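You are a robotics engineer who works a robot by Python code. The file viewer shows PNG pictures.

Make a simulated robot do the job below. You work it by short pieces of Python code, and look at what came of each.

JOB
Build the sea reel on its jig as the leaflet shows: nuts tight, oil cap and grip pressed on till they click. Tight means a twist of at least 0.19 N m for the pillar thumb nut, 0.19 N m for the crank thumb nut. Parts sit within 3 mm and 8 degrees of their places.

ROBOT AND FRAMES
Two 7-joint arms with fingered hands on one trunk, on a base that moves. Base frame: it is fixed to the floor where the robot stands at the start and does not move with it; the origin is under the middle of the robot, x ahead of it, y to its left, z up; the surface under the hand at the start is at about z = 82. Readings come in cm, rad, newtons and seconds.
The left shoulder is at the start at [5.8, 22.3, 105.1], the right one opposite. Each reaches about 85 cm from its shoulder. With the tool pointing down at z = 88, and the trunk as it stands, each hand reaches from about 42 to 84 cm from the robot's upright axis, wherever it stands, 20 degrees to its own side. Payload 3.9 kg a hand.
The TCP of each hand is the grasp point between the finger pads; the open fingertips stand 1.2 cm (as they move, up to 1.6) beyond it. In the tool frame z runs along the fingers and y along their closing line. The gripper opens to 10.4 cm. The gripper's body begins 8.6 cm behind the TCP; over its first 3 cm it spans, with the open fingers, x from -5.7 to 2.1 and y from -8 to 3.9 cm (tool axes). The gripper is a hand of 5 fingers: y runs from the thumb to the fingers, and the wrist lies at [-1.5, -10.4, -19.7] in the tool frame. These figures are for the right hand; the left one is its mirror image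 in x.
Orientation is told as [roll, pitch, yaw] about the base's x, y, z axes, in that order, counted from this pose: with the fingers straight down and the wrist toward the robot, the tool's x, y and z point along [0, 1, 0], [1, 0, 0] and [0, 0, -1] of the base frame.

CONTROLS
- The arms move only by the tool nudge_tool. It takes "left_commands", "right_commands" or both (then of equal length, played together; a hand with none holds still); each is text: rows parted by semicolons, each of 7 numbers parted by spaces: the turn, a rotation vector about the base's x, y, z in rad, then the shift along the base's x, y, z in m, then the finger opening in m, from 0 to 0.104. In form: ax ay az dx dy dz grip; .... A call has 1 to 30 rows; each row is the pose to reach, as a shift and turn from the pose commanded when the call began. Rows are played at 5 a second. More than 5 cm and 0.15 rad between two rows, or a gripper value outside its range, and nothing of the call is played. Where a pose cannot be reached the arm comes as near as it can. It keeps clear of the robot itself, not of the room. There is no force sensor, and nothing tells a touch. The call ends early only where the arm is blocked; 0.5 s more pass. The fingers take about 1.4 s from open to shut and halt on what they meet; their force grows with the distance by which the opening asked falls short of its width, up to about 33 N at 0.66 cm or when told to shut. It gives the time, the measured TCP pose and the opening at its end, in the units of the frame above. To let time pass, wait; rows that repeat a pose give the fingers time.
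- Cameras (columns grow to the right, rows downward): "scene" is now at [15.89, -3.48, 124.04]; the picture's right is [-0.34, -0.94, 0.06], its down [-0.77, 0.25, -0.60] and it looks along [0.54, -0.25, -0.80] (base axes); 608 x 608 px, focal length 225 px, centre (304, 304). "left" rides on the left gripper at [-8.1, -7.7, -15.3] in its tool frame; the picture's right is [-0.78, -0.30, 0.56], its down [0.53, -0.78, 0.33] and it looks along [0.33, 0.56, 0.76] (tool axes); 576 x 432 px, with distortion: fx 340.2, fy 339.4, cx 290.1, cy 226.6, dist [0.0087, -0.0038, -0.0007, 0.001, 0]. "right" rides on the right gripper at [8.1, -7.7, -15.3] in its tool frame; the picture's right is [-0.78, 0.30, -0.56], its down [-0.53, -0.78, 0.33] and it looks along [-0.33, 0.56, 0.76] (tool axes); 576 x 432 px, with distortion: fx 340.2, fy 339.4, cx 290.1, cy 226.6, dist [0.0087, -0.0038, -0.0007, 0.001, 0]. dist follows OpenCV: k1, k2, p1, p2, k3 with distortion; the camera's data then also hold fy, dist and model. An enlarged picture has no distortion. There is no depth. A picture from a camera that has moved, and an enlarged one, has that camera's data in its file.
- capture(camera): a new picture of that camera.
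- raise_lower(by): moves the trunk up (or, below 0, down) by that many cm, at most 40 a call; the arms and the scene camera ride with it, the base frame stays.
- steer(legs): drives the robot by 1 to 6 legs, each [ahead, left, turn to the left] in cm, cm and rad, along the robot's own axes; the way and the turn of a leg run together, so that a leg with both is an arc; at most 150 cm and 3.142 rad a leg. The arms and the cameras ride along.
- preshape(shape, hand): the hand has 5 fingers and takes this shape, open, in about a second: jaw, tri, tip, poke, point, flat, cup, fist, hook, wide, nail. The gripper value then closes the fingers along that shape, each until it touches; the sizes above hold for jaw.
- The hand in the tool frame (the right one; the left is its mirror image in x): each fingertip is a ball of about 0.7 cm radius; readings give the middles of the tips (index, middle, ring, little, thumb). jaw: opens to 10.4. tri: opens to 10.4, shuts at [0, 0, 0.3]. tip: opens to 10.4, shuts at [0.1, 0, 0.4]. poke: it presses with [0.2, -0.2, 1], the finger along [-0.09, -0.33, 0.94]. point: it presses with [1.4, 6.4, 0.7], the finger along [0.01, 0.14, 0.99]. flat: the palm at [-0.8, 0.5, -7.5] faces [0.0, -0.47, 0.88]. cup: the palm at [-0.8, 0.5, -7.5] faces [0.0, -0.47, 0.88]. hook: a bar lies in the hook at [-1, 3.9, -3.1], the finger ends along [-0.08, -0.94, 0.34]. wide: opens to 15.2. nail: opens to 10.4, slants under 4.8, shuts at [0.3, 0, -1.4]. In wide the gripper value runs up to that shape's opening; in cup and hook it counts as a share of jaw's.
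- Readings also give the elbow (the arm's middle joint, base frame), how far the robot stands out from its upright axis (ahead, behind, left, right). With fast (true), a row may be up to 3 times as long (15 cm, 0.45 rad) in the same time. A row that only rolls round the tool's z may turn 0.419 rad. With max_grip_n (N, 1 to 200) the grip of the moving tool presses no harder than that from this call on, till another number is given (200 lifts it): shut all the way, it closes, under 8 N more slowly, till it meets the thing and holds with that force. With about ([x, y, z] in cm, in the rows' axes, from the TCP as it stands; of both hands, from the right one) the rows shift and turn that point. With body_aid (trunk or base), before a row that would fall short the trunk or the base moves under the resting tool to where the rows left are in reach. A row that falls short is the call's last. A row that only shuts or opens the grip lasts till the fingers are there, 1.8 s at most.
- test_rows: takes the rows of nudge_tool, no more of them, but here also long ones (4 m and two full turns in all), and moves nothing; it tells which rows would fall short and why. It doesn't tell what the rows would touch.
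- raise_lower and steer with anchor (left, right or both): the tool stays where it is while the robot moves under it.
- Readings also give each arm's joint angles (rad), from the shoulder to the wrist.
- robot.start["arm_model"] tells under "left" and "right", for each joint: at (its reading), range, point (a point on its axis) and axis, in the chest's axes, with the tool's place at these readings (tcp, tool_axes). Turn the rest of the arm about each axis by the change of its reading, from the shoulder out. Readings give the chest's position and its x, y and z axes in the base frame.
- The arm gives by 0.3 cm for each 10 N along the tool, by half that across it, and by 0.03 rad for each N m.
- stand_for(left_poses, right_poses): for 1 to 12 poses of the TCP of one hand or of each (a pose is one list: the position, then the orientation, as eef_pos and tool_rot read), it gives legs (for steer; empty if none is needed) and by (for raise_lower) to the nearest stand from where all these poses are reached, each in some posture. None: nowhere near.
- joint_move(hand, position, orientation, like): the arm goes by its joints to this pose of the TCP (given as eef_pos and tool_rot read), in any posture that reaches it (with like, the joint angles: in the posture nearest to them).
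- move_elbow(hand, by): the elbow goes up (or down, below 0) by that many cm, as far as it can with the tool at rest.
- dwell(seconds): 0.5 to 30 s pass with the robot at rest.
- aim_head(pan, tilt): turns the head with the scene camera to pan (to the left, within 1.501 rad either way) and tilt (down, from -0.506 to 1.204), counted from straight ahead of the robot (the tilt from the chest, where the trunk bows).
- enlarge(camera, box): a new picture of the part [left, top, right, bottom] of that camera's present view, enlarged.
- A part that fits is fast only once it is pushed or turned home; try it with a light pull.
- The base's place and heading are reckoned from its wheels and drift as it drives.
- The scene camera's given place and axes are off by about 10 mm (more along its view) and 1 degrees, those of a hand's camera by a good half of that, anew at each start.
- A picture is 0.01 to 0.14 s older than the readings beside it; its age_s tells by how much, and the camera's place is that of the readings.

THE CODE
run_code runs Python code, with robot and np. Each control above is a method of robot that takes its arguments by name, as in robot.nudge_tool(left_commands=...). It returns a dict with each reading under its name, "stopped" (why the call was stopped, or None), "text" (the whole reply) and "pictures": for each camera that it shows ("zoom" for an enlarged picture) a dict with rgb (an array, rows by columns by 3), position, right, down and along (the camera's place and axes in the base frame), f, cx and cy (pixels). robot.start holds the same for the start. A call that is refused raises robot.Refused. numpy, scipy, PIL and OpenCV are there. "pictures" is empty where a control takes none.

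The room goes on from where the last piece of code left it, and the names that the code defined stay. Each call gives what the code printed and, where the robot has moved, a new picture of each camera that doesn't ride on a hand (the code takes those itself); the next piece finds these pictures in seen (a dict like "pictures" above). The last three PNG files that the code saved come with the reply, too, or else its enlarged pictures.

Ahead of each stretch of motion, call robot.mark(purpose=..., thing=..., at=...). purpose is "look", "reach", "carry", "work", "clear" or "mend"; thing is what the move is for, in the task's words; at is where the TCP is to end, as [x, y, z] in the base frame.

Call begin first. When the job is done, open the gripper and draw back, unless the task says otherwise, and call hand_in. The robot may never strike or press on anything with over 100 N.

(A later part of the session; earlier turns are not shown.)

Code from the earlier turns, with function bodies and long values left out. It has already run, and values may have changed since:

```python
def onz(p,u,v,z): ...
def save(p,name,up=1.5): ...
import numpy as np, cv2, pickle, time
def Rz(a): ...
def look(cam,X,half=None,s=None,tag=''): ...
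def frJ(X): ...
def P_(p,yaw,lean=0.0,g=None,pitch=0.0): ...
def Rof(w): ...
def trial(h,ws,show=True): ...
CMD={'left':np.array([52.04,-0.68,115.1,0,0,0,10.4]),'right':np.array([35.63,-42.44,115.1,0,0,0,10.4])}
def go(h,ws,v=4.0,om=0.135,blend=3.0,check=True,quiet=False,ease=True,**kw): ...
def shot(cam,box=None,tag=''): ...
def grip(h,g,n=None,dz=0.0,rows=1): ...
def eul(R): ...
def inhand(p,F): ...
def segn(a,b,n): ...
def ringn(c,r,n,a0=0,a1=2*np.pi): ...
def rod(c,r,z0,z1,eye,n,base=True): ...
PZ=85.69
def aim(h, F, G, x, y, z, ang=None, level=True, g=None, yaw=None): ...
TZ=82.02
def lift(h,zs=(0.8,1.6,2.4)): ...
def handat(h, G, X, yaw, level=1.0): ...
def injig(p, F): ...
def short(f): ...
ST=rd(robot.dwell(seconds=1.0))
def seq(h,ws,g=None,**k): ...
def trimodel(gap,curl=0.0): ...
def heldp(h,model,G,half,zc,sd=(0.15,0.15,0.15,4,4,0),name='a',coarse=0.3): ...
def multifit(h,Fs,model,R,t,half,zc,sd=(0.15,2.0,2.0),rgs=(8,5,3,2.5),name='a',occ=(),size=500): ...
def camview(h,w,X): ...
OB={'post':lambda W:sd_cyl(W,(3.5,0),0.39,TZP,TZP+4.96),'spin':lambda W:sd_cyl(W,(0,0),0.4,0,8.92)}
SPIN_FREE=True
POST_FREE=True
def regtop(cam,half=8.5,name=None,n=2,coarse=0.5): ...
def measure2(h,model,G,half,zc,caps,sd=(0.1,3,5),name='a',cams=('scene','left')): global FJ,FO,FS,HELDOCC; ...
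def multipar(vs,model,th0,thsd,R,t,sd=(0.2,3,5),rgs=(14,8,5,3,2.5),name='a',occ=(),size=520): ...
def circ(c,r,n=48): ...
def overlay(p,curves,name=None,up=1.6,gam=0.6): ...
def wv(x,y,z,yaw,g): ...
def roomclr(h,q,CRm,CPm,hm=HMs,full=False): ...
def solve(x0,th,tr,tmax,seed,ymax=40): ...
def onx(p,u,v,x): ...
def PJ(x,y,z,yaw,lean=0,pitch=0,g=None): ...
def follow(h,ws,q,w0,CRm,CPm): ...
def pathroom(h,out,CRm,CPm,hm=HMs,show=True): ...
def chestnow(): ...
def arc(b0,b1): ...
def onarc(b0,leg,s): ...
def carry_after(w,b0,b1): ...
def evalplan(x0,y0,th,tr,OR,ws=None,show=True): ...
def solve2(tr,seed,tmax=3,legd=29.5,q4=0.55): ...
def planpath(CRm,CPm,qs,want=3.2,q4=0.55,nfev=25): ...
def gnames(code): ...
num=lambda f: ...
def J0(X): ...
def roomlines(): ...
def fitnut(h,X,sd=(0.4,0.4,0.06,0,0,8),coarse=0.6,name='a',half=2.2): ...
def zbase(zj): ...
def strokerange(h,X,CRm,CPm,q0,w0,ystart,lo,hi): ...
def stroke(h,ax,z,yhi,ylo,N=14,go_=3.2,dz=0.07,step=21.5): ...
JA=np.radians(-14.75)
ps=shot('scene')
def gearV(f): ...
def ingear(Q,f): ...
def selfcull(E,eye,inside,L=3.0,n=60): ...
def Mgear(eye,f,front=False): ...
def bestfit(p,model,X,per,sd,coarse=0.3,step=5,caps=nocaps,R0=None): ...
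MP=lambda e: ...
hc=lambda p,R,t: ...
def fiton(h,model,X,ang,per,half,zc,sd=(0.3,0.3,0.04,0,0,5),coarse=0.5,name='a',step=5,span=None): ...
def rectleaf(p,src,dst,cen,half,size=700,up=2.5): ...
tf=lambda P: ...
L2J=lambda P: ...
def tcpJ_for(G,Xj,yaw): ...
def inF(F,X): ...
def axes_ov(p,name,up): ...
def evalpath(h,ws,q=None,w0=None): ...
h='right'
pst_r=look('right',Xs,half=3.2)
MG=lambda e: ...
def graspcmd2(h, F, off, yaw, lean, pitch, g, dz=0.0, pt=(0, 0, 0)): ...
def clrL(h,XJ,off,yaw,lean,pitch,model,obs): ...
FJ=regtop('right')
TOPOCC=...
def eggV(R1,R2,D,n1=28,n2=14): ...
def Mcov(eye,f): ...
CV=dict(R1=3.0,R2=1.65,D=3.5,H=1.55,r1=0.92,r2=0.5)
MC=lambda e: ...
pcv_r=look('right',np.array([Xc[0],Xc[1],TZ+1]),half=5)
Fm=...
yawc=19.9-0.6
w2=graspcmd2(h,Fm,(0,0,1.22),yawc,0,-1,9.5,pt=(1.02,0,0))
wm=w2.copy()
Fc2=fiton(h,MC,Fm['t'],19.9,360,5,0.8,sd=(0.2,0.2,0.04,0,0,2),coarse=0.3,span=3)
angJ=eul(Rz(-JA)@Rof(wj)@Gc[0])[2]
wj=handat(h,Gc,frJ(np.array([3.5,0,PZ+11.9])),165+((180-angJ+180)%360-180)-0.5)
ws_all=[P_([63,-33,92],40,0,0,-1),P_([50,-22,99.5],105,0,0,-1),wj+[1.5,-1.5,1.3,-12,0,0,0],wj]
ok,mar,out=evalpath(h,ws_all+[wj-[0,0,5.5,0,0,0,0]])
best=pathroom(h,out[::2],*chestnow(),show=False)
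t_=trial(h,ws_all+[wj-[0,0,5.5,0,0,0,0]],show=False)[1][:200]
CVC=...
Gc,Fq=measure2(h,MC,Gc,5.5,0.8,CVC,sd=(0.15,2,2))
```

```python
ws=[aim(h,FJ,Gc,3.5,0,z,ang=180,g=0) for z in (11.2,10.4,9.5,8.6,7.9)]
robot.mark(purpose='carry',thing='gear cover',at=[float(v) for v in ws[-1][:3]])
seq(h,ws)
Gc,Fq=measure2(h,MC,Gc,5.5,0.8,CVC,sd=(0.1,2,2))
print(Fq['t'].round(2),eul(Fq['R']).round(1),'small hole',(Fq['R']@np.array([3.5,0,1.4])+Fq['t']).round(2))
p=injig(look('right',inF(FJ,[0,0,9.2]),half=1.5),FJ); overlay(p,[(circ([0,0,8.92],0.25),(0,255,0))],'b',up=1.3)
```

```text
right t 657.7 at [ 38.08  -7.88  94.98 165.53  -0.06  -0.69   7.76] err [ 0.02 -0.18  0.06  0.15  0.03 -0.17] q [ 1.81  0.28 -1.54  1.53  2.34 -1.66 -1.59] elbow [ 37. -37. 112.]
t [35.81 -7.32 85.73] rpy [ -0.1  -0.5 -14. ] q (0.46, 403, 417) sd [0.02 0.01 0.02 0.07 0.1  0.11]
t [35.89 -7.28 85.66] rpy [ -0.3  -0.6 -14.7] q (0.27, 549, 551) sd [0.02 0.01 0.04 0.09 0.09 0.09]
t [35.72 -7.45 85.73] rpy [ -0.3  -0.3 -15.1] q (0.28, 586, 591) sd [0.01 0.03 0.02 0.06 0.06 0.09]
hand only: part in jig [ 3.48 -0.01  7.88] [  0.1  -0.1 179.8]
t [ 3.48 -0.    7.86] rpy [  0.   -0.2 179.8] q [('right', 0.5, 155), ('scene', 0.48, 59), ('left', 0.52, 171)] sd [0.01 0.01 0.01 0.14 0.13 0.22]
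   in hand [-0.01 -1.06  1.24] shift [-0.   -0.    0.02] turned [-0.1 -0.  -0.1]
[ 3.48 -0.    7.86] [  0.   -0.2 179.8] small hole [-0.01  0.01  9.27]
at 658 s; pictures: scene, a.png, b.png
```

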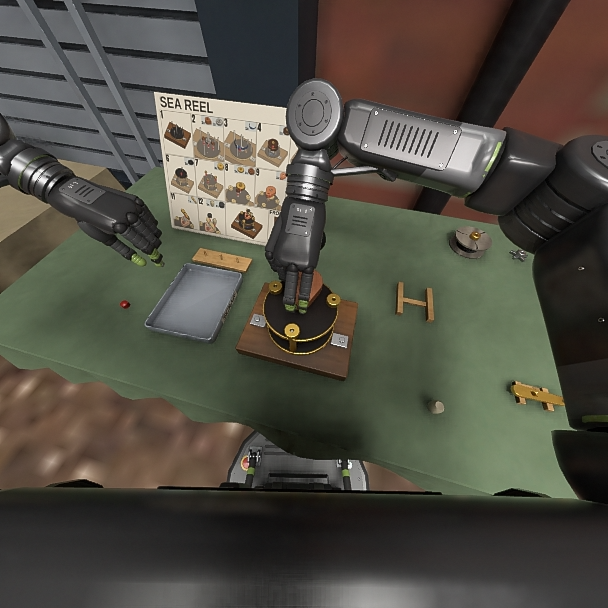

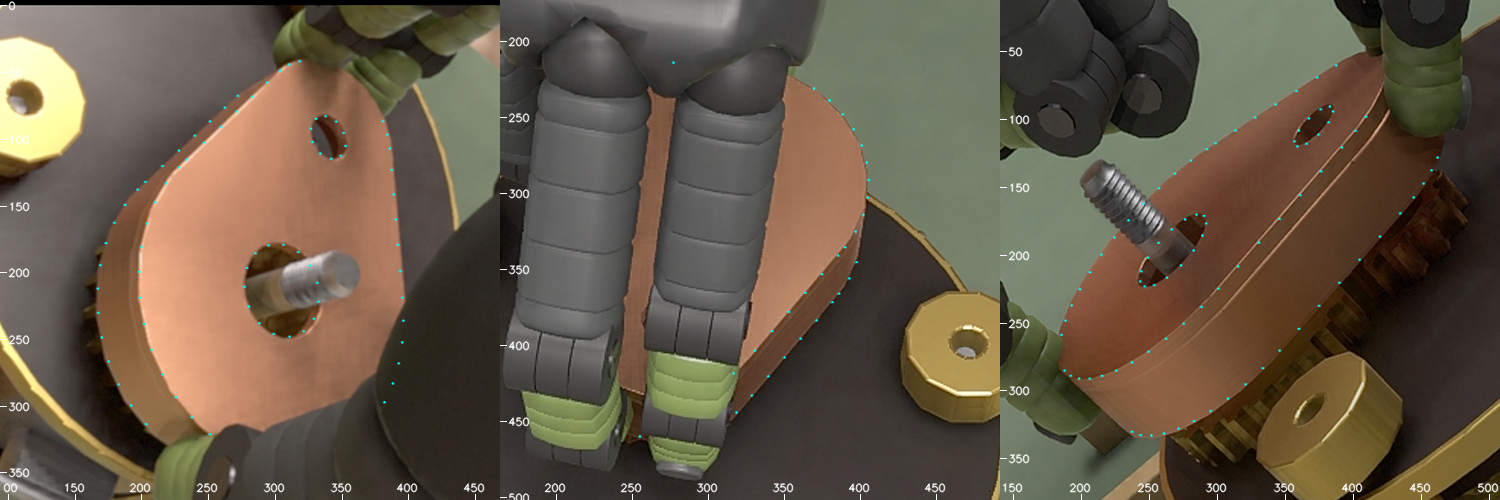

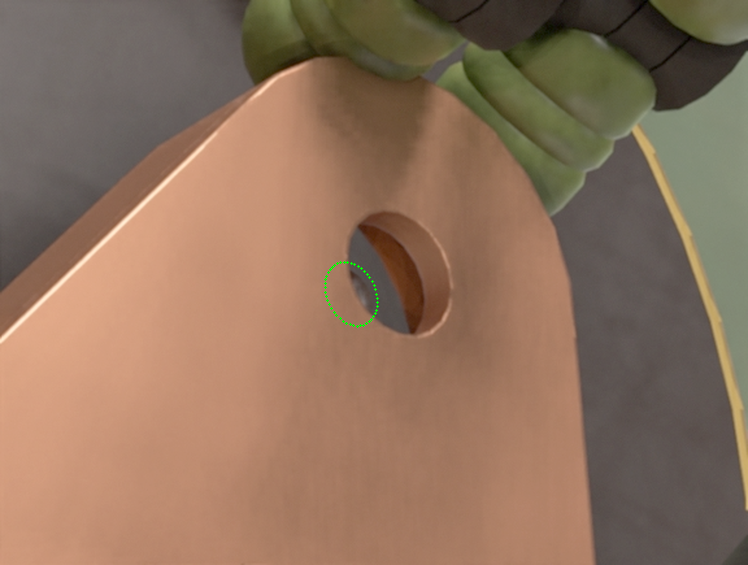

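```python
ws=[aim(h,FJ,Gc,3.5,0,z,ang=180.1,g=0) for z in (7.65,7.4,7.15,6.9)]
robot.mark(purpose='carry',thing='gear cover',at=[float(v) for v in ws[-1][:3]])
seq(h,ws)
Gc,Fq=measure2(h,MC,Gc,5.5,0.8,CVC,sd=(0.1,2,2))
print(Fq['t'].round(2),eul(Fq['R']).round(1),'small hole',(Fq['R']@np.array([3.5,0,1.4])+Fq['t']).round(2))
```

```text
right t 659.1 at [ 38.16  -7.92  94.09 166.1   -0.17  -0.23   7.76] err [ 0.08 -0.21  0.13  0.47 -0.05  0.1 ] q [ 1.8   0.28 -1.55  1.54  2.32 -1.66 -1.61] elbow [ 37. -37. 112.]
t [35.74 -7.41 85.78] rpy [ -0.1  -0.6 -14. ] q (0.47, 414, 430) sd [0.02 0.01 0.02 0.07 0.1  0.11]
t [35.88 -7.3  85.68] rpy [ -0.3  -0.6 -14.8] q (0.27, 550, 554) sd [0.02 0.01 0.04 0.09 0.09 0.09]
t [35.72 -7.45 85.74] rpy [ -0.3  -0.3 -15.1] q (0.26, 586, 603) sd [0.01 0.03 0.02 0.06 0.06 0.08]
hand only: part in jig [3.6  0.04 6.91] [   0.     0.2 -179.6]
t [3.63 0.03 6.96] rpy [  -0.2    0.4 -179.6] q [('right', 0.49, 147), ('scene', 0.64, 58), ('left', 0.52, 149)] sd [0.01 0.01 0.01 0.15 0.14 0.23]
   in hand [-0.   -1.08  1.19] shift [ 0.01 -0.02 -0.05] turned [ 0.2 -0.2 -0. ]
[3.63 0.03 6.96] [  -0.2    0.4 -179.6] small hole [0.12 0.   8.33]
at 659 s; pictures: scene, a.png
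```

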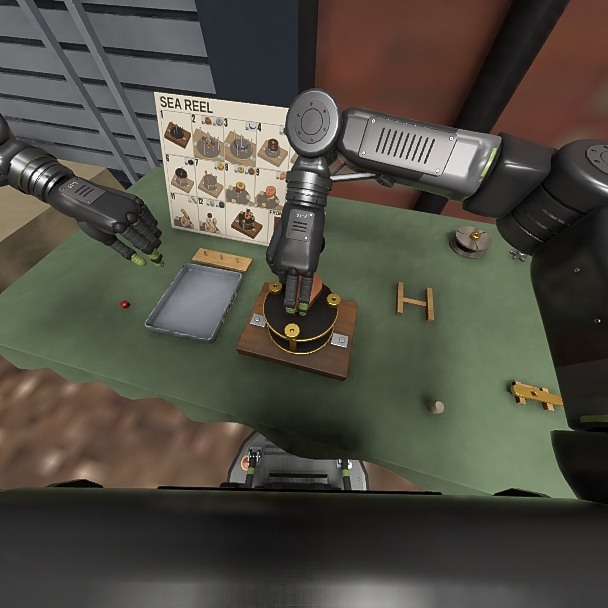

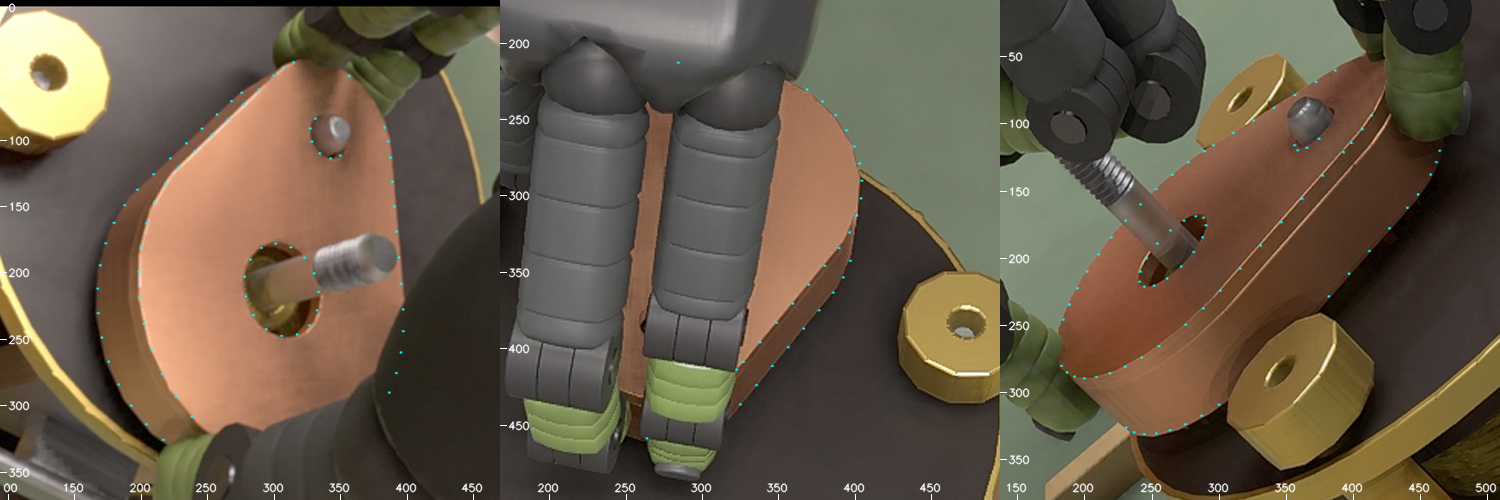

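```python
ws=[aim(h,FJ,Gc,3.5,0,z,ang=180,g=0) for z in (6.92,6.75,6.58,6.42)]
robot.mark(purpose='carry',thing='gear cover',at=[float(v) for v in ws[-1][:3]])
seq(h,ws)
Gc,Fq=measure2(h,MC,Gc,5.5,0.8,CVC,sd=(0.1,2,2))
print(Fq['t'].round(2),eul(Fq['R']).round(1),'small hole',(Fq['R']@np.array([3.5,0,1.4])+Fq['t']).round(2))
```

```text
right t 660.5 at [ 37.99  -7.96  93.48 165.58   0.    -0.97   7.69] err [ 0.02 -0.26  0.05  0.39 -0.07 -0.25] q [ 1.78  0.28 -1.55  1.54  2.32 -1.65 -1.6 ] elbow [ 37. -37. 112.]
t [35.74 -7.39 85.76] rpy [ -0.1  -0.5 -14.1] q (0.46, 428, 433) sd [0.02 0.01 0.02 0.06 0.1  0.11]
t [35.89 -7.29 85.68] rpy [ -0.3  -0.7 -14.7] q (0.26, 549, 555) sd [0.02 0.01 0.04 0.09 0.09 0.1 ]
t [35.71 -7.48 85.71] rpy [ -0.3  -0.3 -15.1] q (0.45, 609, 618) sd [0.01 0.03 0.02 0.06 0.06 0.09]
hand only: part in jig [ 3.48 -0.05  6.41] [ -0.   -0.2 180. ]
t [ 3.52 -0.04  6.45] rpy [   0.2   -0.5 -179.7] q [('right', 0.48, 146), ('scene', 0.49, 59), ('left', 0.51, 139)] sd [0.01 0.01 0.01 0.15 0.14 0.22]
   in hand [-0.   -1.12  1.15] shift [-0.   -0.05 -0.04] turned [-0.2  0.2 -0.3]
[ 3.52 -0.04  6.45] [   0.2   -0.5 -179.7] small hole [ 0.04 -0.06  7.88]
at 661 s; pictures: scene, a.png
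```

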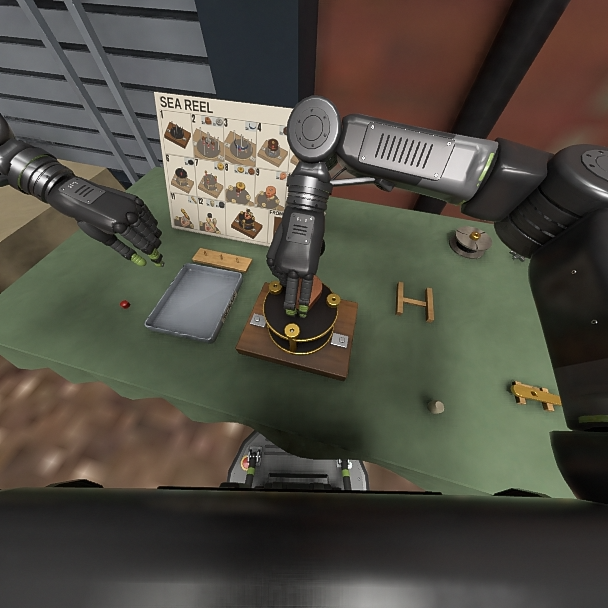

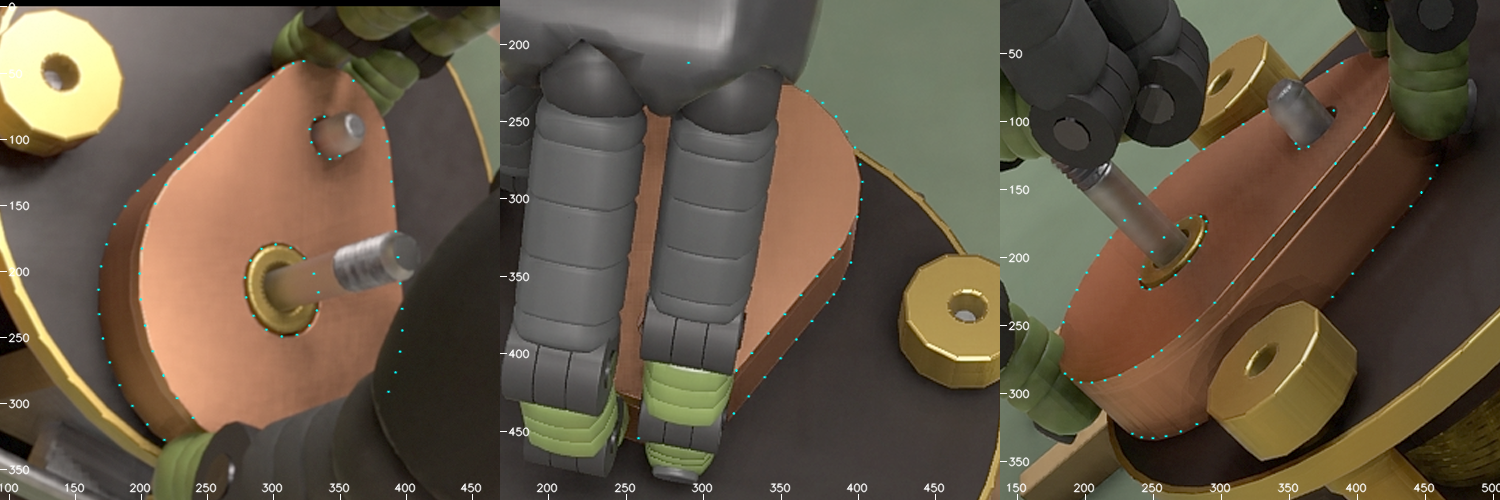

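```python
wa=CMD[h].copy()
robot.mark(purpose='clear',thing='gear cover',at=[float(wa[0]),float(wa[1]),float(wa[2]+6)])
wb=wa.copy(); wb[6]=9.2
ups=[]
for dz in (0.8,2.4,4.3,6.0):
    u_=wb.copy(); u_[2]+=dz; ups.append(u_)
seq(h,[wb]+ups)
CVJ=[(np.array([3.5-a[0],-a[1],a[2]+6.45]),np.array([3.5-b[0],-b[1],b[2]+6.45]),r) for a,b,r in CVC]
OCC0=list(TOPOCC)
TOPOCC=TOPOCC+CVJ
print(SPIN_FREE,POST_FREE)
FJ=regtop('right'); FS=regtop('scene'); FO=regtop('left')
G_,Fp=multifit('right',{'right':FJ,'scene':FS,'left':FO},MC,Rz(np.pi),np.array([3.5,0,6.45]),5.5,0.8,sd=(0.1,2,2),occ=OCC0[:3]+[((0,0,7.6),(0,0,8.6),0.42),((3.5,0,8),(3.5,0,11.2),0.4)])
def starV(f):
    V=[]
    for k in range(5):
        R=Rz(k*2*np.pi/5)[:2,:2]; x0=np.sqrt(f['rh']**2-f['w0']**2)
        V.append([R@np.array(v) for v in ((x0,-f['w0']),(f['Rt'],-f['wt']),(f['Rt'],f['wt']),(x0,f['w0']))])
    return V
def Mstar(eye,f):
    E=[]
    for A in starV(f):
        for i in range(3):
            a,b=A[i],A[i+1]; e=b-a; vis=np.array([e[1],-e[0]])@(eye[:2]-a)>0; m=3 if i==1 else 8
            a2=a+(b-a)*(0.15 if i==0 else 0); b2=b+(a-b)*(0.15 if i==2 else 0)
            E.append(segn([*a2,f['H']],[*b2,f['H']],m))
            if vis: E.append(segn([*a2,0],[*b2,0],m))
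    E+=[ringn((0,0,f['Hh']),f['rh'],36),ringn((0,0,f['Hh']),f['rb'],24)]+rod((0,0),f['rh'],f['H']+0.1,f['Hh']-0.05,eye,4,False)
    return E
def star_inside(f):
    def ins(W):
        r=np.hypot(W[...,0],W[...,1]); z=W[...,2]
        o=(r<f['rh']-0.03)&(z>0.02)&(z<f['Hh']-0.03)
        a=(np.arctan2(W[...,1],W[...,0])+np.pi/5)%(2*np.pi/5)-np.pi/5; x=r*np.cos(a); y=np.abs(r*np.sin(a))
        return o|((x<f['Rt']-0.03)&(y<f['w0']+(f['wt']-f['w0'])*(x-0.75)/(f['Rt']-0.75)-0.03)&(z>0.02)&(z<f['H']-0.03))
    return ins
SR=dict(Rt=2.2,wt=0.2,w0=0.38,H=0.75,rh=0.9,Hh=1.6,rb=0.48)
tp=np.array([(307,192),(310,360),(487,470),(582,370),(472,203)])/1.5
Wt=np.array([onz(pst_r,u,v,TZ+0.75) for u,v in tp]); c=Wt.mean(0)
print(c,np.linalg.norm(Wt-c,axis=1).round(2),(np.degrees(np.arctan2(*(Wt-c)[:,[1,0]].T))%72).round(1))
print(short(selfcull)[:700])
```

```text
right t 662.8 at [ 37.97  -8.    99.4  165.58   0.    -0.86   9.3 ] err [ 0.   -0.3  -0.03  0.39 -0.07 -0.13] q [ 1.88  0.27 -1.49  1.5   2.41 -1.74 -1.56] elbow [ 37. -37. 114.]
True True
t [35.76 -7.33 85.77] rpy [ -0.   -0.5 -14.1] q (0.49, 540, 557) sd [0.01 0.01 0.02 0.06 0.08 0.09]
t [35.89 -7.29 85.67] rpy [ -0.3  -0.6 -14.8] q (0.28, 555, 563) sd [0.02 0.01 0.04 0.09 0.09 0.09]
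t [35.73 -7.45 85.71] rpy [ -0.3  -0.3 -15.1] q (0.28, 644, 650) sd [0.01 0.03 0.01 0.05 0.06 0.09]
t [ 3.5  -0.02  6.45] rpy [   0.1   -0.4 -179.7] q [('right', 0.5, 188), ('scene', 0.75, 121), ('left', 0.5, 170)] sd [0.01 0.01 0.01 0.15 0.12 0.19]
[ 59.358 -67.805  82.77 ] [2.13 2.16 2.16 2.16 2.16] [46.  46.6 46.1 46.5 47.1]
np .concatenate + NULL|self E get_iter e swap L0 swap get_iter for_iter =>e, e; 0 [] list_append jump_backward end_for pop_top swap =>e; call1 =>P; np .concatenate + NULL|self E get_iter e swap L0 swap get_iter for_iter =>e, e; 1 [] list_append jump_backward end_for pop_top swap =>e; call1 =>T, eye; P - =>d, d; np .linalg .norm + NULL|self d 1 ('axis',) call_kw None None : None L2 [] /= =>d; P None None : None L2 [] np .linspace + NULL|self 0.03 L, n call3 None None None : None L3 [] d None None : None L2 [] * + =>Q, inside; Q call1 .any + NULL|self 1 call1 unary_invert =>m, P; m [] T, m [] L2 L1 RET; swap pop_top swap =>e; reraise swap pop_top swap =>e; reraise
at 663 s; pictures: scene, a.png
```

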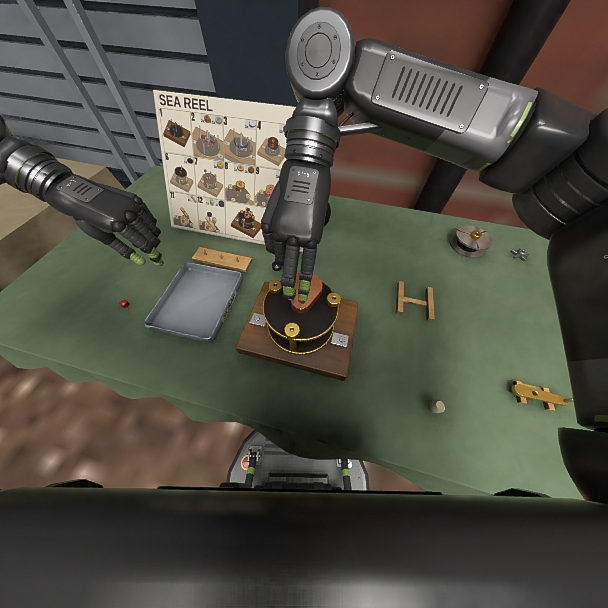

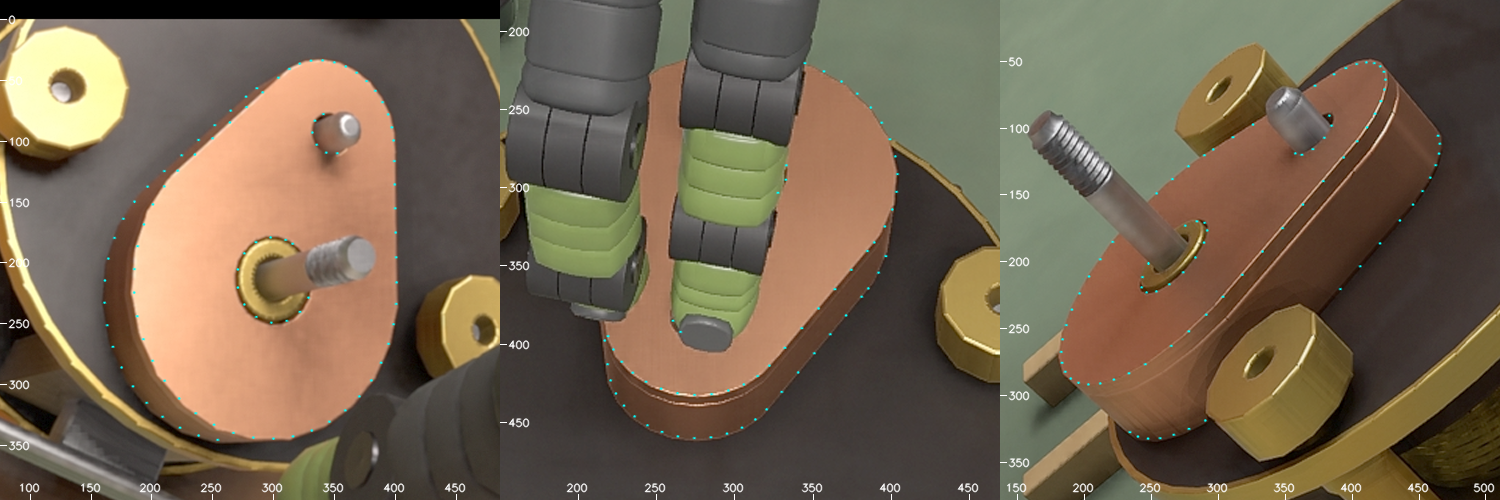

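```python
SR['Rt']=2.16
Fm=multipar([pst_r],Mstar,SR,dict(Rt=0.05,wt=0.05,w0=0.08,H=0.15,rh=0.05,Hh=0.2,rb=0.03),Rz(np.radians(46.5)),np.r_[c[:2],TZ],sd=(0.05,0.7,3),rgs=(14,8,5,3,2.5),name='a',size=700)
pcap_s=look('scene',np.array([41.3,32.2,82.6]),half=2); save(pcap_s,'b',1.2)
print(camview('left',CMD['left'],np.array([41.3,32.2,82.6]))[0])
plf=look('scene',frJ(np.array([27,10,90.])),half=10); save(plf,'c',1.5)
```

```text
t [ 59.35 -67.79  82.01] rpy [ 0.1 -0.1 46. ] q [('right', 0.42, 196)] sd [0.03 0.02 0.04 0.34 0.33 0.26]
{'Rt': 2.18, 'wt': 0.23, 'w0': 0.438, 'H': 0.741, 'rh': 0.925, 'Hh': 1.557, 'rb': 0.472}
[[528. 524.  27.]]
at 663 s; pictures: a.png, b.png, c.png
```

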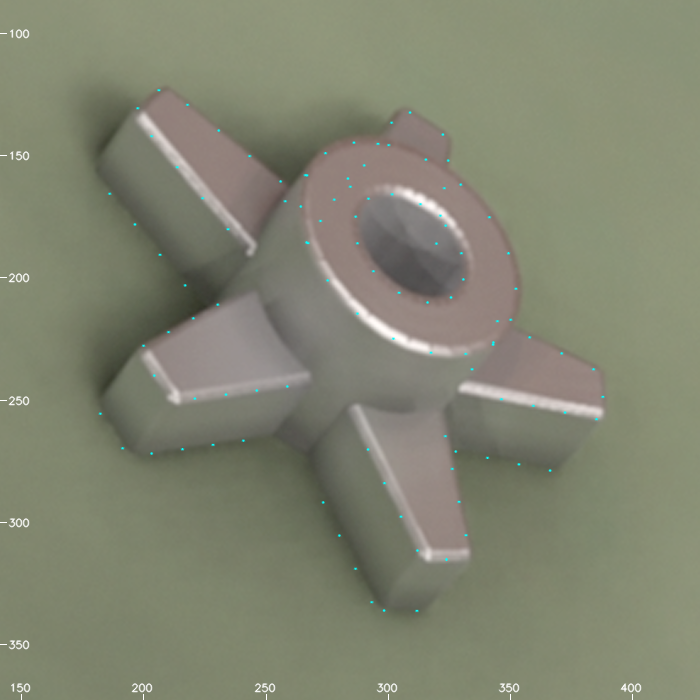

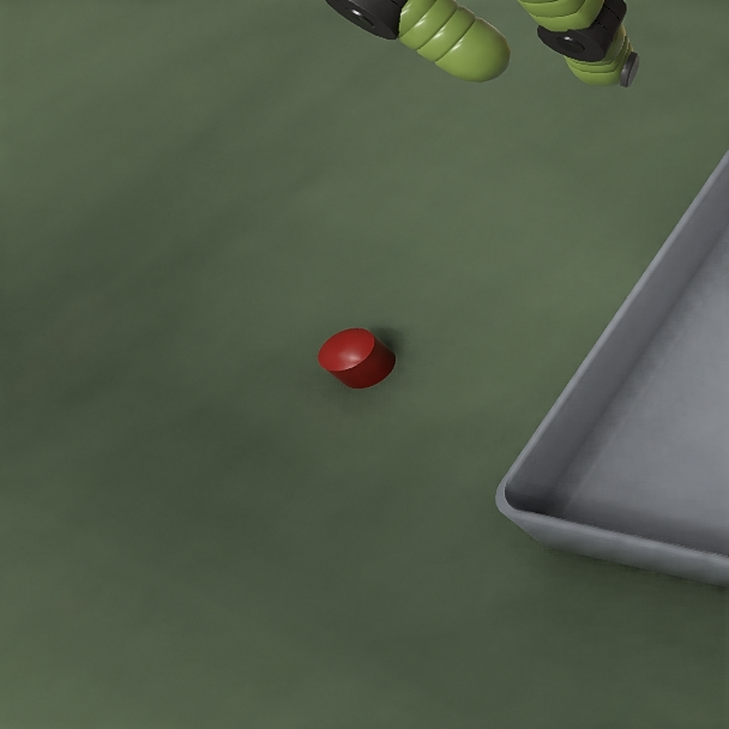

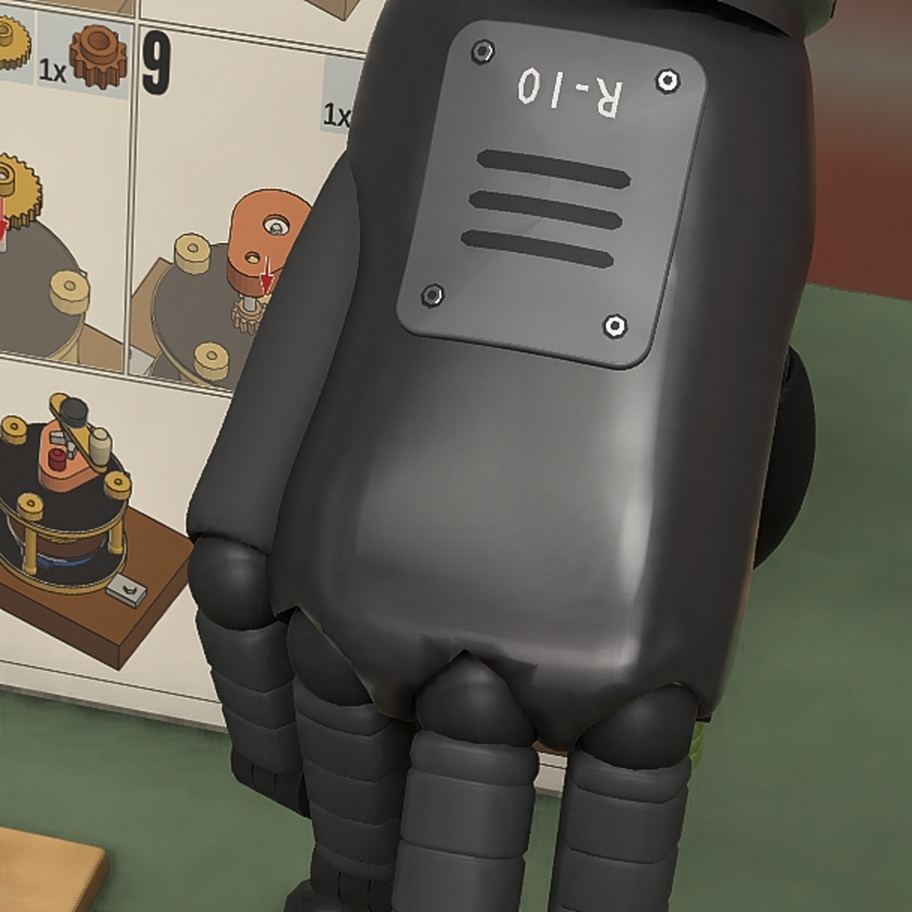

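```python
SR.update(Rt=2.18,wt=0.23,w0=0.43,H=0.745,rh=0.925,Hh=1.56,rb=0.475)
MS=lambda e: selfcull(Mstar(e,SR),e,star_inside(SR))
p0=shot('scene'); print('spool',onz(p0,470,240,TZ+3))
wh=wv(59.3,-67.5,TZ+5.0,45.4,4.0)
ws=[P_([43,-20,100],135,0,7,0),P_([54,-55,95],65,0,4.5,0),wh+[0,0,2.5,0,0,0,0],wh]
ok,mar,out=evalpath(h,ws+[wh-[0,0,3.5,0,0,0,0]]); best=pathroom(h,out[::2],*chestnow(),show=False)
t_=trial(h,ws+[wh-[0,0,3.5,0,0,0,0]],show=False)[1][:200]
print(ok,mar.round(2),best['board'],best['poleR'],t_)
assert t_.startswith('every')
robot.mark(purpose='reach',thing='star',at=[float(v) for v in wh[:3]])
go(h,ws,blend=5)
ps=look('right',np.array([59.35,-67.8,TZ+0.8]),half=3)
Fm=multipar([ps],lambda e,f: selfcull(Mstar(e,f),e,star_inside(SR)) if False else Mstar(e,f),SR,dict(Rt=0.03,wt=0.03,w0=0.05,H=0.08,rh=0.03,Hh=0.08,rb=0.03),Rz(np.radians(46)),np.r_[59.35,-67.8,TZ],sd=(0.15,0.7,3),rgs=(25,14,8,5,3,2.5),name='a',size=700)
plf=look('scene',frJ(np.array([27,12,92.])),half=10); save(plf,'c',1.5)
```

```text
spool [ 61.748 -53.193  85.02 ]
False [1.07 0.72 0.57 0.24 0.18 0.3  1.45] (19.5, 'wrist', [7.0, -6.0, 100.0]) (16.0, 'upper', [26.0, -35.0, 96.0]) right hand would fall short: row 16, 17, 18, 19 (row 16: the arm is stretched; short by 0.5 cm and 0.017 rad; the last pose is in reach with the trunk moved by -15.0 cm; with body_aid the robot looks 
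Traceback (most recent call last):
  File "code381", line 9, in <module>
    assert t_.startswith('every')
           ~~~~~~~~~~~~~^^^^^^^^^
AssertionError
at 663 s; pictures: scene
```

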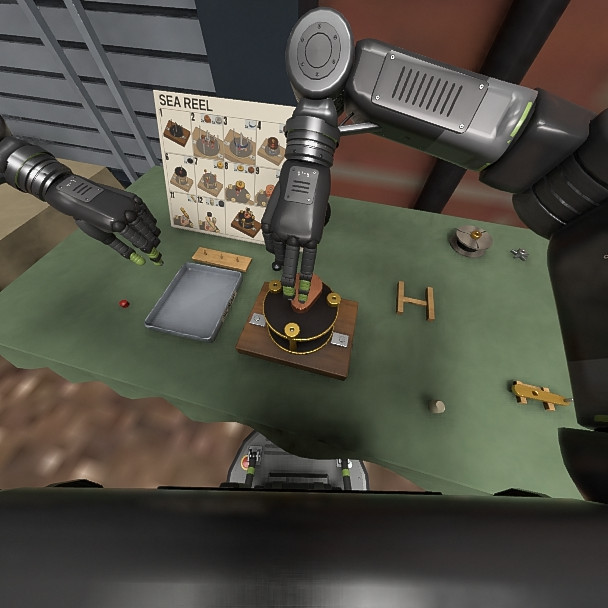

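```python
wh=wv(59.3,-67.5,TZ+5.0,-26.6,4.0)
ws=[P_([44,-21,100],110,0,7,0),P_([52,-52,96],5,0,4.5,0),wh+[0,0,2.5,0,0,0,0],wh]
ok,mar,out=evalpath(h,ws+[wh-[0,0,3.5,0,0,0,0]]); best=pathroom(h,out[::2],*chestnow(),show=False)
t_=trial(h,ws+[wh-[0,0,3.5,0,0,0,0]],show=False)[1][:200]
print(ok,mar.round(2),best['board'],best['poleR'],t_)
assert t_.startswith('every')
robot.mark(purpose='reach',thing='star',at=[float(v) for v in wh[:3]])
go(h,ws,blend=5)
ps=look('right',np.array([59.35,-67.8,TZ+0.8]),half=3)
Fm=multipar([ps],Mstar,SR,dict(Rt=0.03,wt=0.03,w0=0.05,H=0.08,rh=0.03,Hh=0.08,rb=0.03),Rz(np.radians(46)),np.r_[59.35,-67.8,TZ],sd=(0.15,0.7,3),rgs=(25,14,8,5,3,2.5),name='a',size=700)
plf=look('scene',frJ(np.array([27,12,92.])),half=10); save(plf,'c',1.5)
```

```text
True [0.91 0.7  0.67 0.73 0.46 0.3  1.48] (19.9, 'wrist', [5.0, -3.0, 100.0]) (8.1, 'upper', [27.0, -39.0, 96.0]) every row is in reach
right t 669.2 at [ 59.28 -67.77  87.18 -26.18  -0.11   0.17   4.01] err [-0.02 -0.27  0.16  0.42 -0.11  0.17] q [ 1.83  1.16 -1.85  1.08  1.42 -0.86  0.45] elbow [ 20. -59. 110.]
   tips [[0.91, 2.63, 0.46], [-0.81, 2.65, 0.38], [-2.49, -0.73, -5.6], [-3.63, -0.76, -6.26], [-0.01, -2.77, 0.28]] chest [1.89, -7.34, 108.99]
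t [ 59.29 -67.76  82.02] rpy [ 0.5 -0.3 46.3] q [('right', 0.51, 195)] sd [0.02 0.06 0.11 0.36 0.3  0.15]
{'Rt': 2.178, 'wt': 0.23, 'w0': 0.455, 'H': 0.714, 'rh': 0.944, 'Hh': 1.519, 'rb': 0.518}
at 669 s; pictures: scene, a.png, c.png
```

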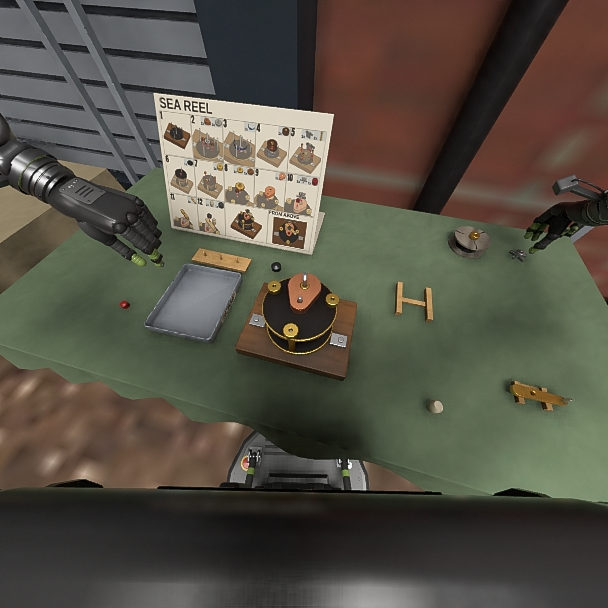

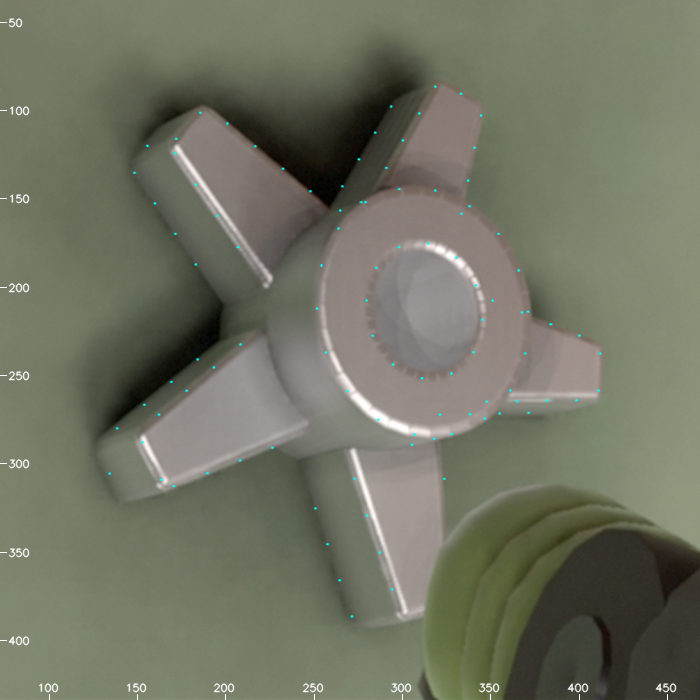

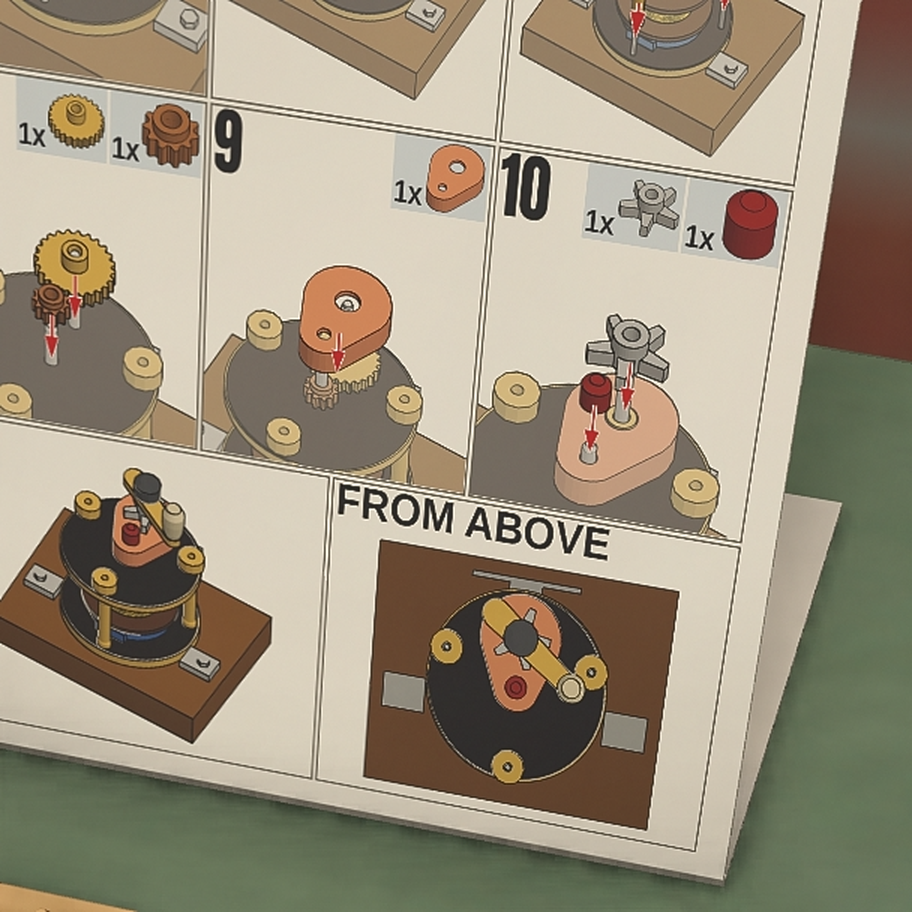

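```python
SR.update(Rt=2.18,wt=0.23,w0=0.45,H=0.71,rh=0.945,Hh=1.515,rb=0.51)
Fs_=fiton(h,MS,np.r_[59.29,-67.76,TZ],46.3,72,3,0.8,sd=(0.1,0.1,0.03,0,0,2),coarse=0.2,span=3)
w2=graspcmd2(h,Fs_,(0,0.1,1.5),46.3-72-0.45,0,-2,2.9); print(w2.round(2))
robot.mark(purpose='reach',thing='star',at=[float(v) for v in w2[:3]])
w0=CMD[h].copy()
seq(h,[w0+(w2-w0)*s for s in (0.35,0.68,0.9,1.0)])
Fs2=fiton(h,MS,Fs_['t'],46.3,72,3,0.8,sd=(0.1,0.1,0.03,0,0,2),coarse=0.2,span=3)
print(ST['right_fingertips'])
```

```text
t [ 59.29 -67.76  82.02] rpy [ 0.  0. 46.] q (0.55, 193, 193) sd [0.01 0.02 0.03 0.   0.   0.2 ]
part [ 59.29 -67.76  82.02] [ 0.  0. 46.] (0.55, 193, 193) in tool [ 0.07 -0.03  5.  ]
[ 59.15 -67.36  83.52 -26.15   0.    -2.     2.9 ]
right t 670.5 at [ 59.23 -67.74  83.54 -25.44  -0.23  -1.83   2.95] err [ 0.08 -0.38  0.02  0.71 -0.23  0.17] q [ 1.75  1.18 -1.86  1.12  1.37 -0.74  0.52] elbow [ 19. -59. 109.]
t [ 59.15 -67.89  82.04] rpy [ 0.  0. 46.] q (0.5, 149, 152) sd [0.01 0.02 0.03 0.   0.   0.24]
part [ 59.15 -67.89  82.04] [ 0.  0. 46.] (0.5, 149, 152) in tool [-0.12 -0.03  1.41]
[[0.89, 2.08, 0.36], [-0.89, 2.21, 0.25], [-2.49, -0.73, -5.6], [-3.63, -0.76, -6.26], [-0.06, -2.11, 0.35]]
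at 670 s; pictures: scene, a.png
```

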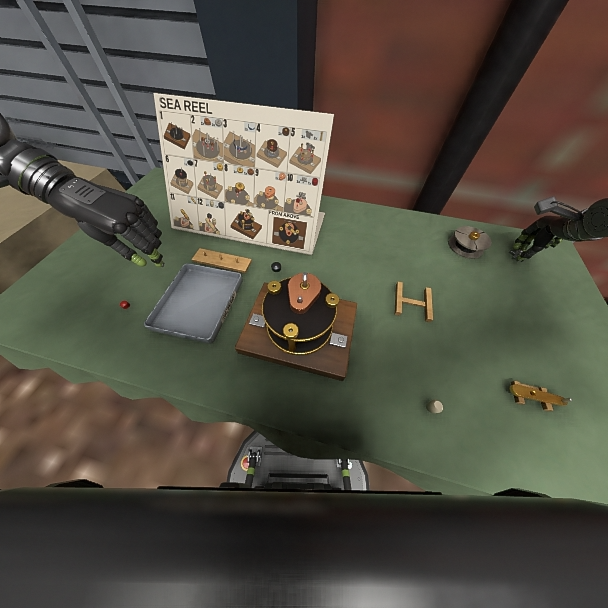

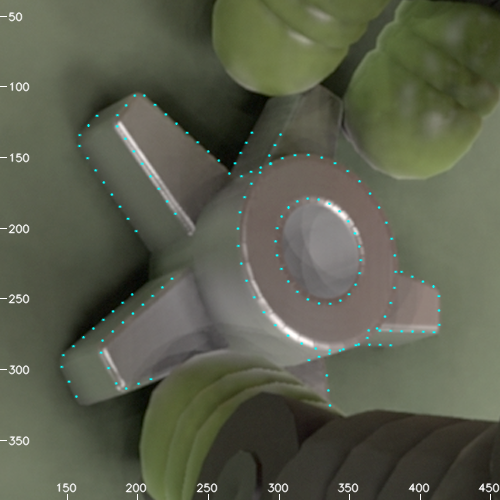

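```python
w3=graspcmd2(h,Fs2,(0,0.05,1.47),CMD[h][3],0,-2,2.4); print((w3-CMD[h]).round(2))
w4=w3.copy(); w4[6]=0
seq(h,[w3,w4,w4,w4],max_grip_n=10)
print(ST['right_finger_gap'],ST['right_fingertips'])
Fs3=fiton(h,MS,Fs2['t'],46.3,72,3,0.8,sd=(0.1,0.1,0.04,2,2,3),coarse=0.2,span=3)
```

```text
[-0.13 -0.08  0.05  0.    0.    0.   -0.5 ]
right t 672.1 at [ 59.14 -67.63  83.61 -25.44  -0.23  -1.83   1.98] err [ 0.11 -0.19  0.03  0.71 -0.23  0.17] q [ 1.75  1.18 -1.86  1.12  1.37 -0.75  0.52] elbow [ 19. -59. 109.]
1.98 [[0.8, 1.6, 0.37], [-0.91, 1.04, 0.34], [-2.5, -0.69, -5.77], [-3.61, -0.79, -6.36], [0.12, -1.62, 0.2]]
t [ 59.1  -67.59  82.  ] rpy [ 1.5  0.5 45.7] q (0.49, 129, 131) sd [0.01 0.03 0.03 0.61 0.56 0.31]
part [ 59.1  -67.59  82.  ] [ 1.5  0.5 45.7] (0.49, 129, 131) in tool [ 0.09 -0.16  1.52]
at 672 s; pictures: scene, a.png
```

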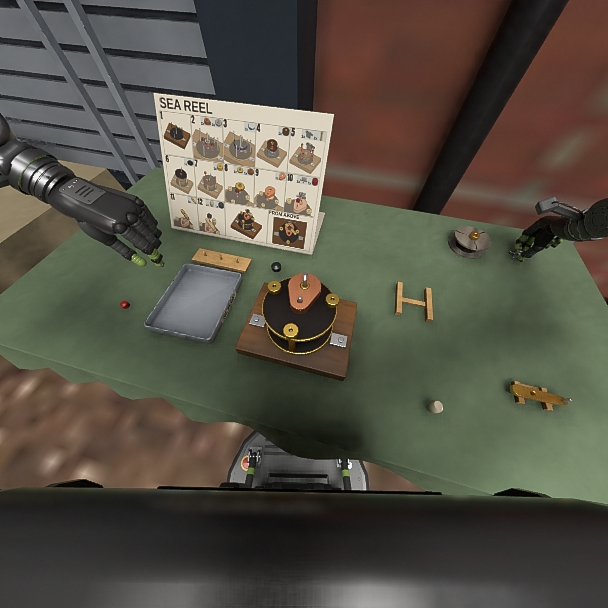

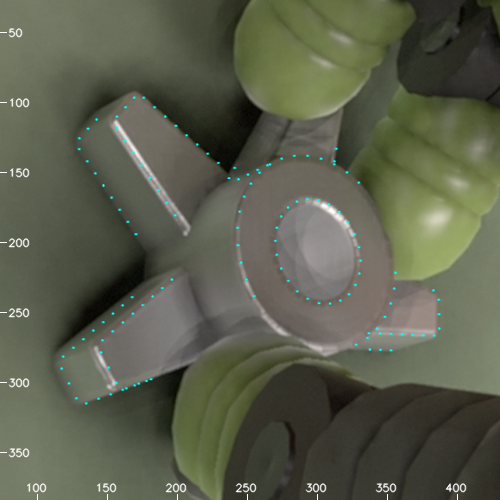

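```python
seq(h,[w4,w4,w4,w4],max_grip_n=10)
print(ST['right_finger_gap'],ST['right_fingertips'])
Fs3=fiton(h,MS,Fs3['t'],46.3,72,3,0.8,sd=(0.1,0.1,0.04,2,2,3),coarse=0.2,span=3)
```

```text
right t 673.2 at [ 59.1  -67.77  83.73 -25.55  -0.17  -2.01   1.46] err [ 0.07 -0.33  0.15  0.6  -0.17 -0.01] q [ 1.75  1.18 -1.86  1.12  1.37 -0.75  0.52] elbow [ 19. -59. 109.]
1.46 [[0.81, 1.4, 0.33], [-0.98, 0.9, 0.27], [-2.48, -0.59, -6.49], [-3.73, -0.67, -6.99], [0.05, -1.55, 0.16]]
t [ 59.25 -67.66  82.03] rpy [ 1.9  0.3 41.8] q (0.52, 109, 113) sd [0.02 0.03 0.04 0.66 0.7  0.41]
part [ 59.25 -67.66  82.03] [ 1.9  0.3 41.8] (0.52, 109, 113) in tool [ 0.15 -0.02  1.58]
at 673 s; pictures: scene, a.png
```

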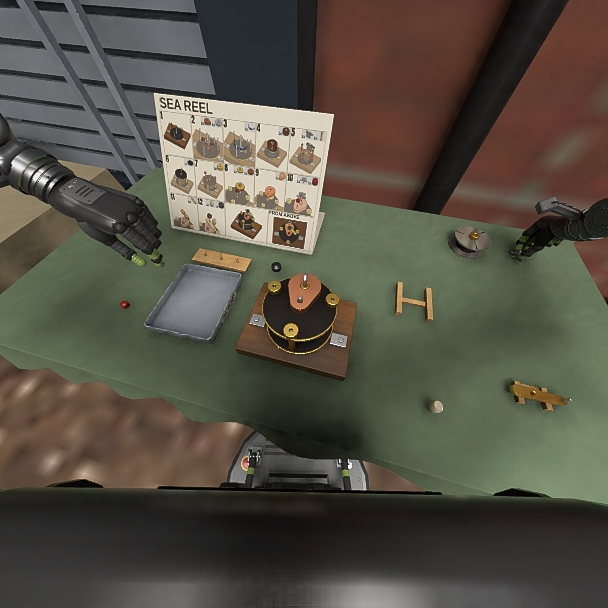

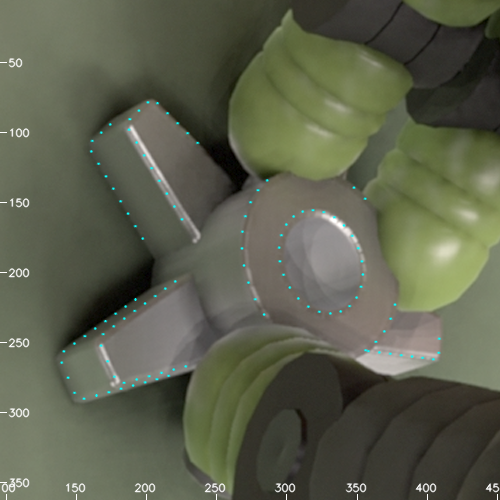

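```python
Gs=inhand(Fs3['views'][0],Fs3)
robot.mark(purpose='carry',thing='star',at=[float(CMD[h][0]),float(CMD[h][1]),float(CMD[h][2]+2.0)])
lift(h,(0.6,1.3,2.0))
print(ST['right_finger_gap'],ST['right_fingertips'])
Gs=heldp(h,MS,Gs,3.0,0.8,sd=(0.15,0.15,0.15,4,4,4))
```

```text
right t 674.3 at [ 59.05 -67.66  85.56 -25.61  -0.23  -1.89   1.47] err [ 0.02 -0.22 -0.02  0.54 -0.23  0.11] q [ 1.82  1.18 -1.89  1.13  1.38 -0.78  0.51] elbow [ 19. -59. 110.]
   tips [[0.81, 1.4, 0.33], [-0.95, 0.96, 0.49], [-2.51, -0.5, -6.5], [-3.66, -0.58, -7.04], [0.05, -1.55, 0.16]] chest [1.88, -7.35, 109.04]
1.47 [[0.81, 1.4, 0.33], [-0.95, 0.96, 0.49], [-2.51, -0.5, -6.5], [-3.66, -0.58, -7.04], [0.05, -1.55, 0.16]]
t [ 59.16 -67.6   83.94] rpy [ 4.9  1.9 41.4] q (0.53, 107, 117) sd [0.02 0.06 0.08 0.75 0.69 0.41]
in hand [ 0.17 -0.08  1.53] turned [ 3.3 -0.3  0.4]
at 674 s; pictures: scene, a.png
```

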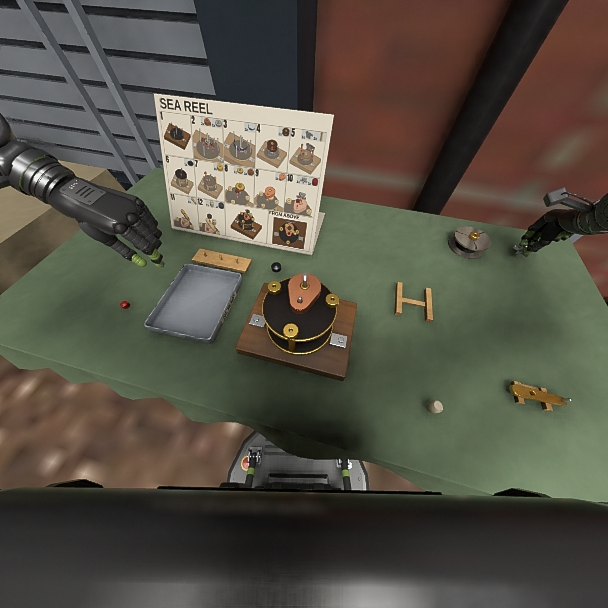

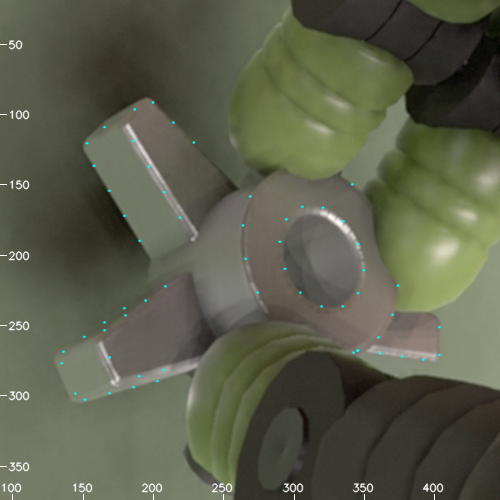

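```python
wj=handat(h,Gs,frJ(np.array([3.5,0,PZ+12.1])),44); wj[6]=0; print(wj.round(2))
robot.mark(purpose='carry',thing='star',at=[float(v) for v in wj[:3]])
go(h,[P_([54,-65,86.3],-22,0,0,-2),P_([49,-56,87],-12,0,0,-2)],v=3.0,blend=5)
Gs=heldp(h,MS,Gs,3.0,0.8,sd=(0.15,0.15,0.15,4,4,4))
```

```text
[39.19 -8.4  99.32 44.03 -0.44 -7.08  0.  ]
right t 676.3 at [ 48.99 -56.28  87.06 -11.63   0.06  -2.12   1.37] err [-0.01 -0.28  0.06  0.37  0.06 -0.12] q [ 1.86  1.52 -1.82  1.84  1.16 -0.91  0.65] elbow [  8. -63. 109.]
   tips [[0.81, 1.4, 0.33], [-0.84, 0.92, 0.45], [-2.51, -0.47, -6.61], [-3.74, -0.58, -7.06], [-0.04, -1.48, 0.19]] chest [1.72, -7.44, 109.22]
t [ 48.96 -56.1   85.54] rpy [ 4.6  1.  57.2] q (0.6, 108, 113) sd [0.03 0.05 0.07 0.75 0.67 0.42]
in hand [ 0.2  -0.12  1.49] turned [-0.5  0.6 -1.8]
at 676 s; pictures: scene, a.png
```

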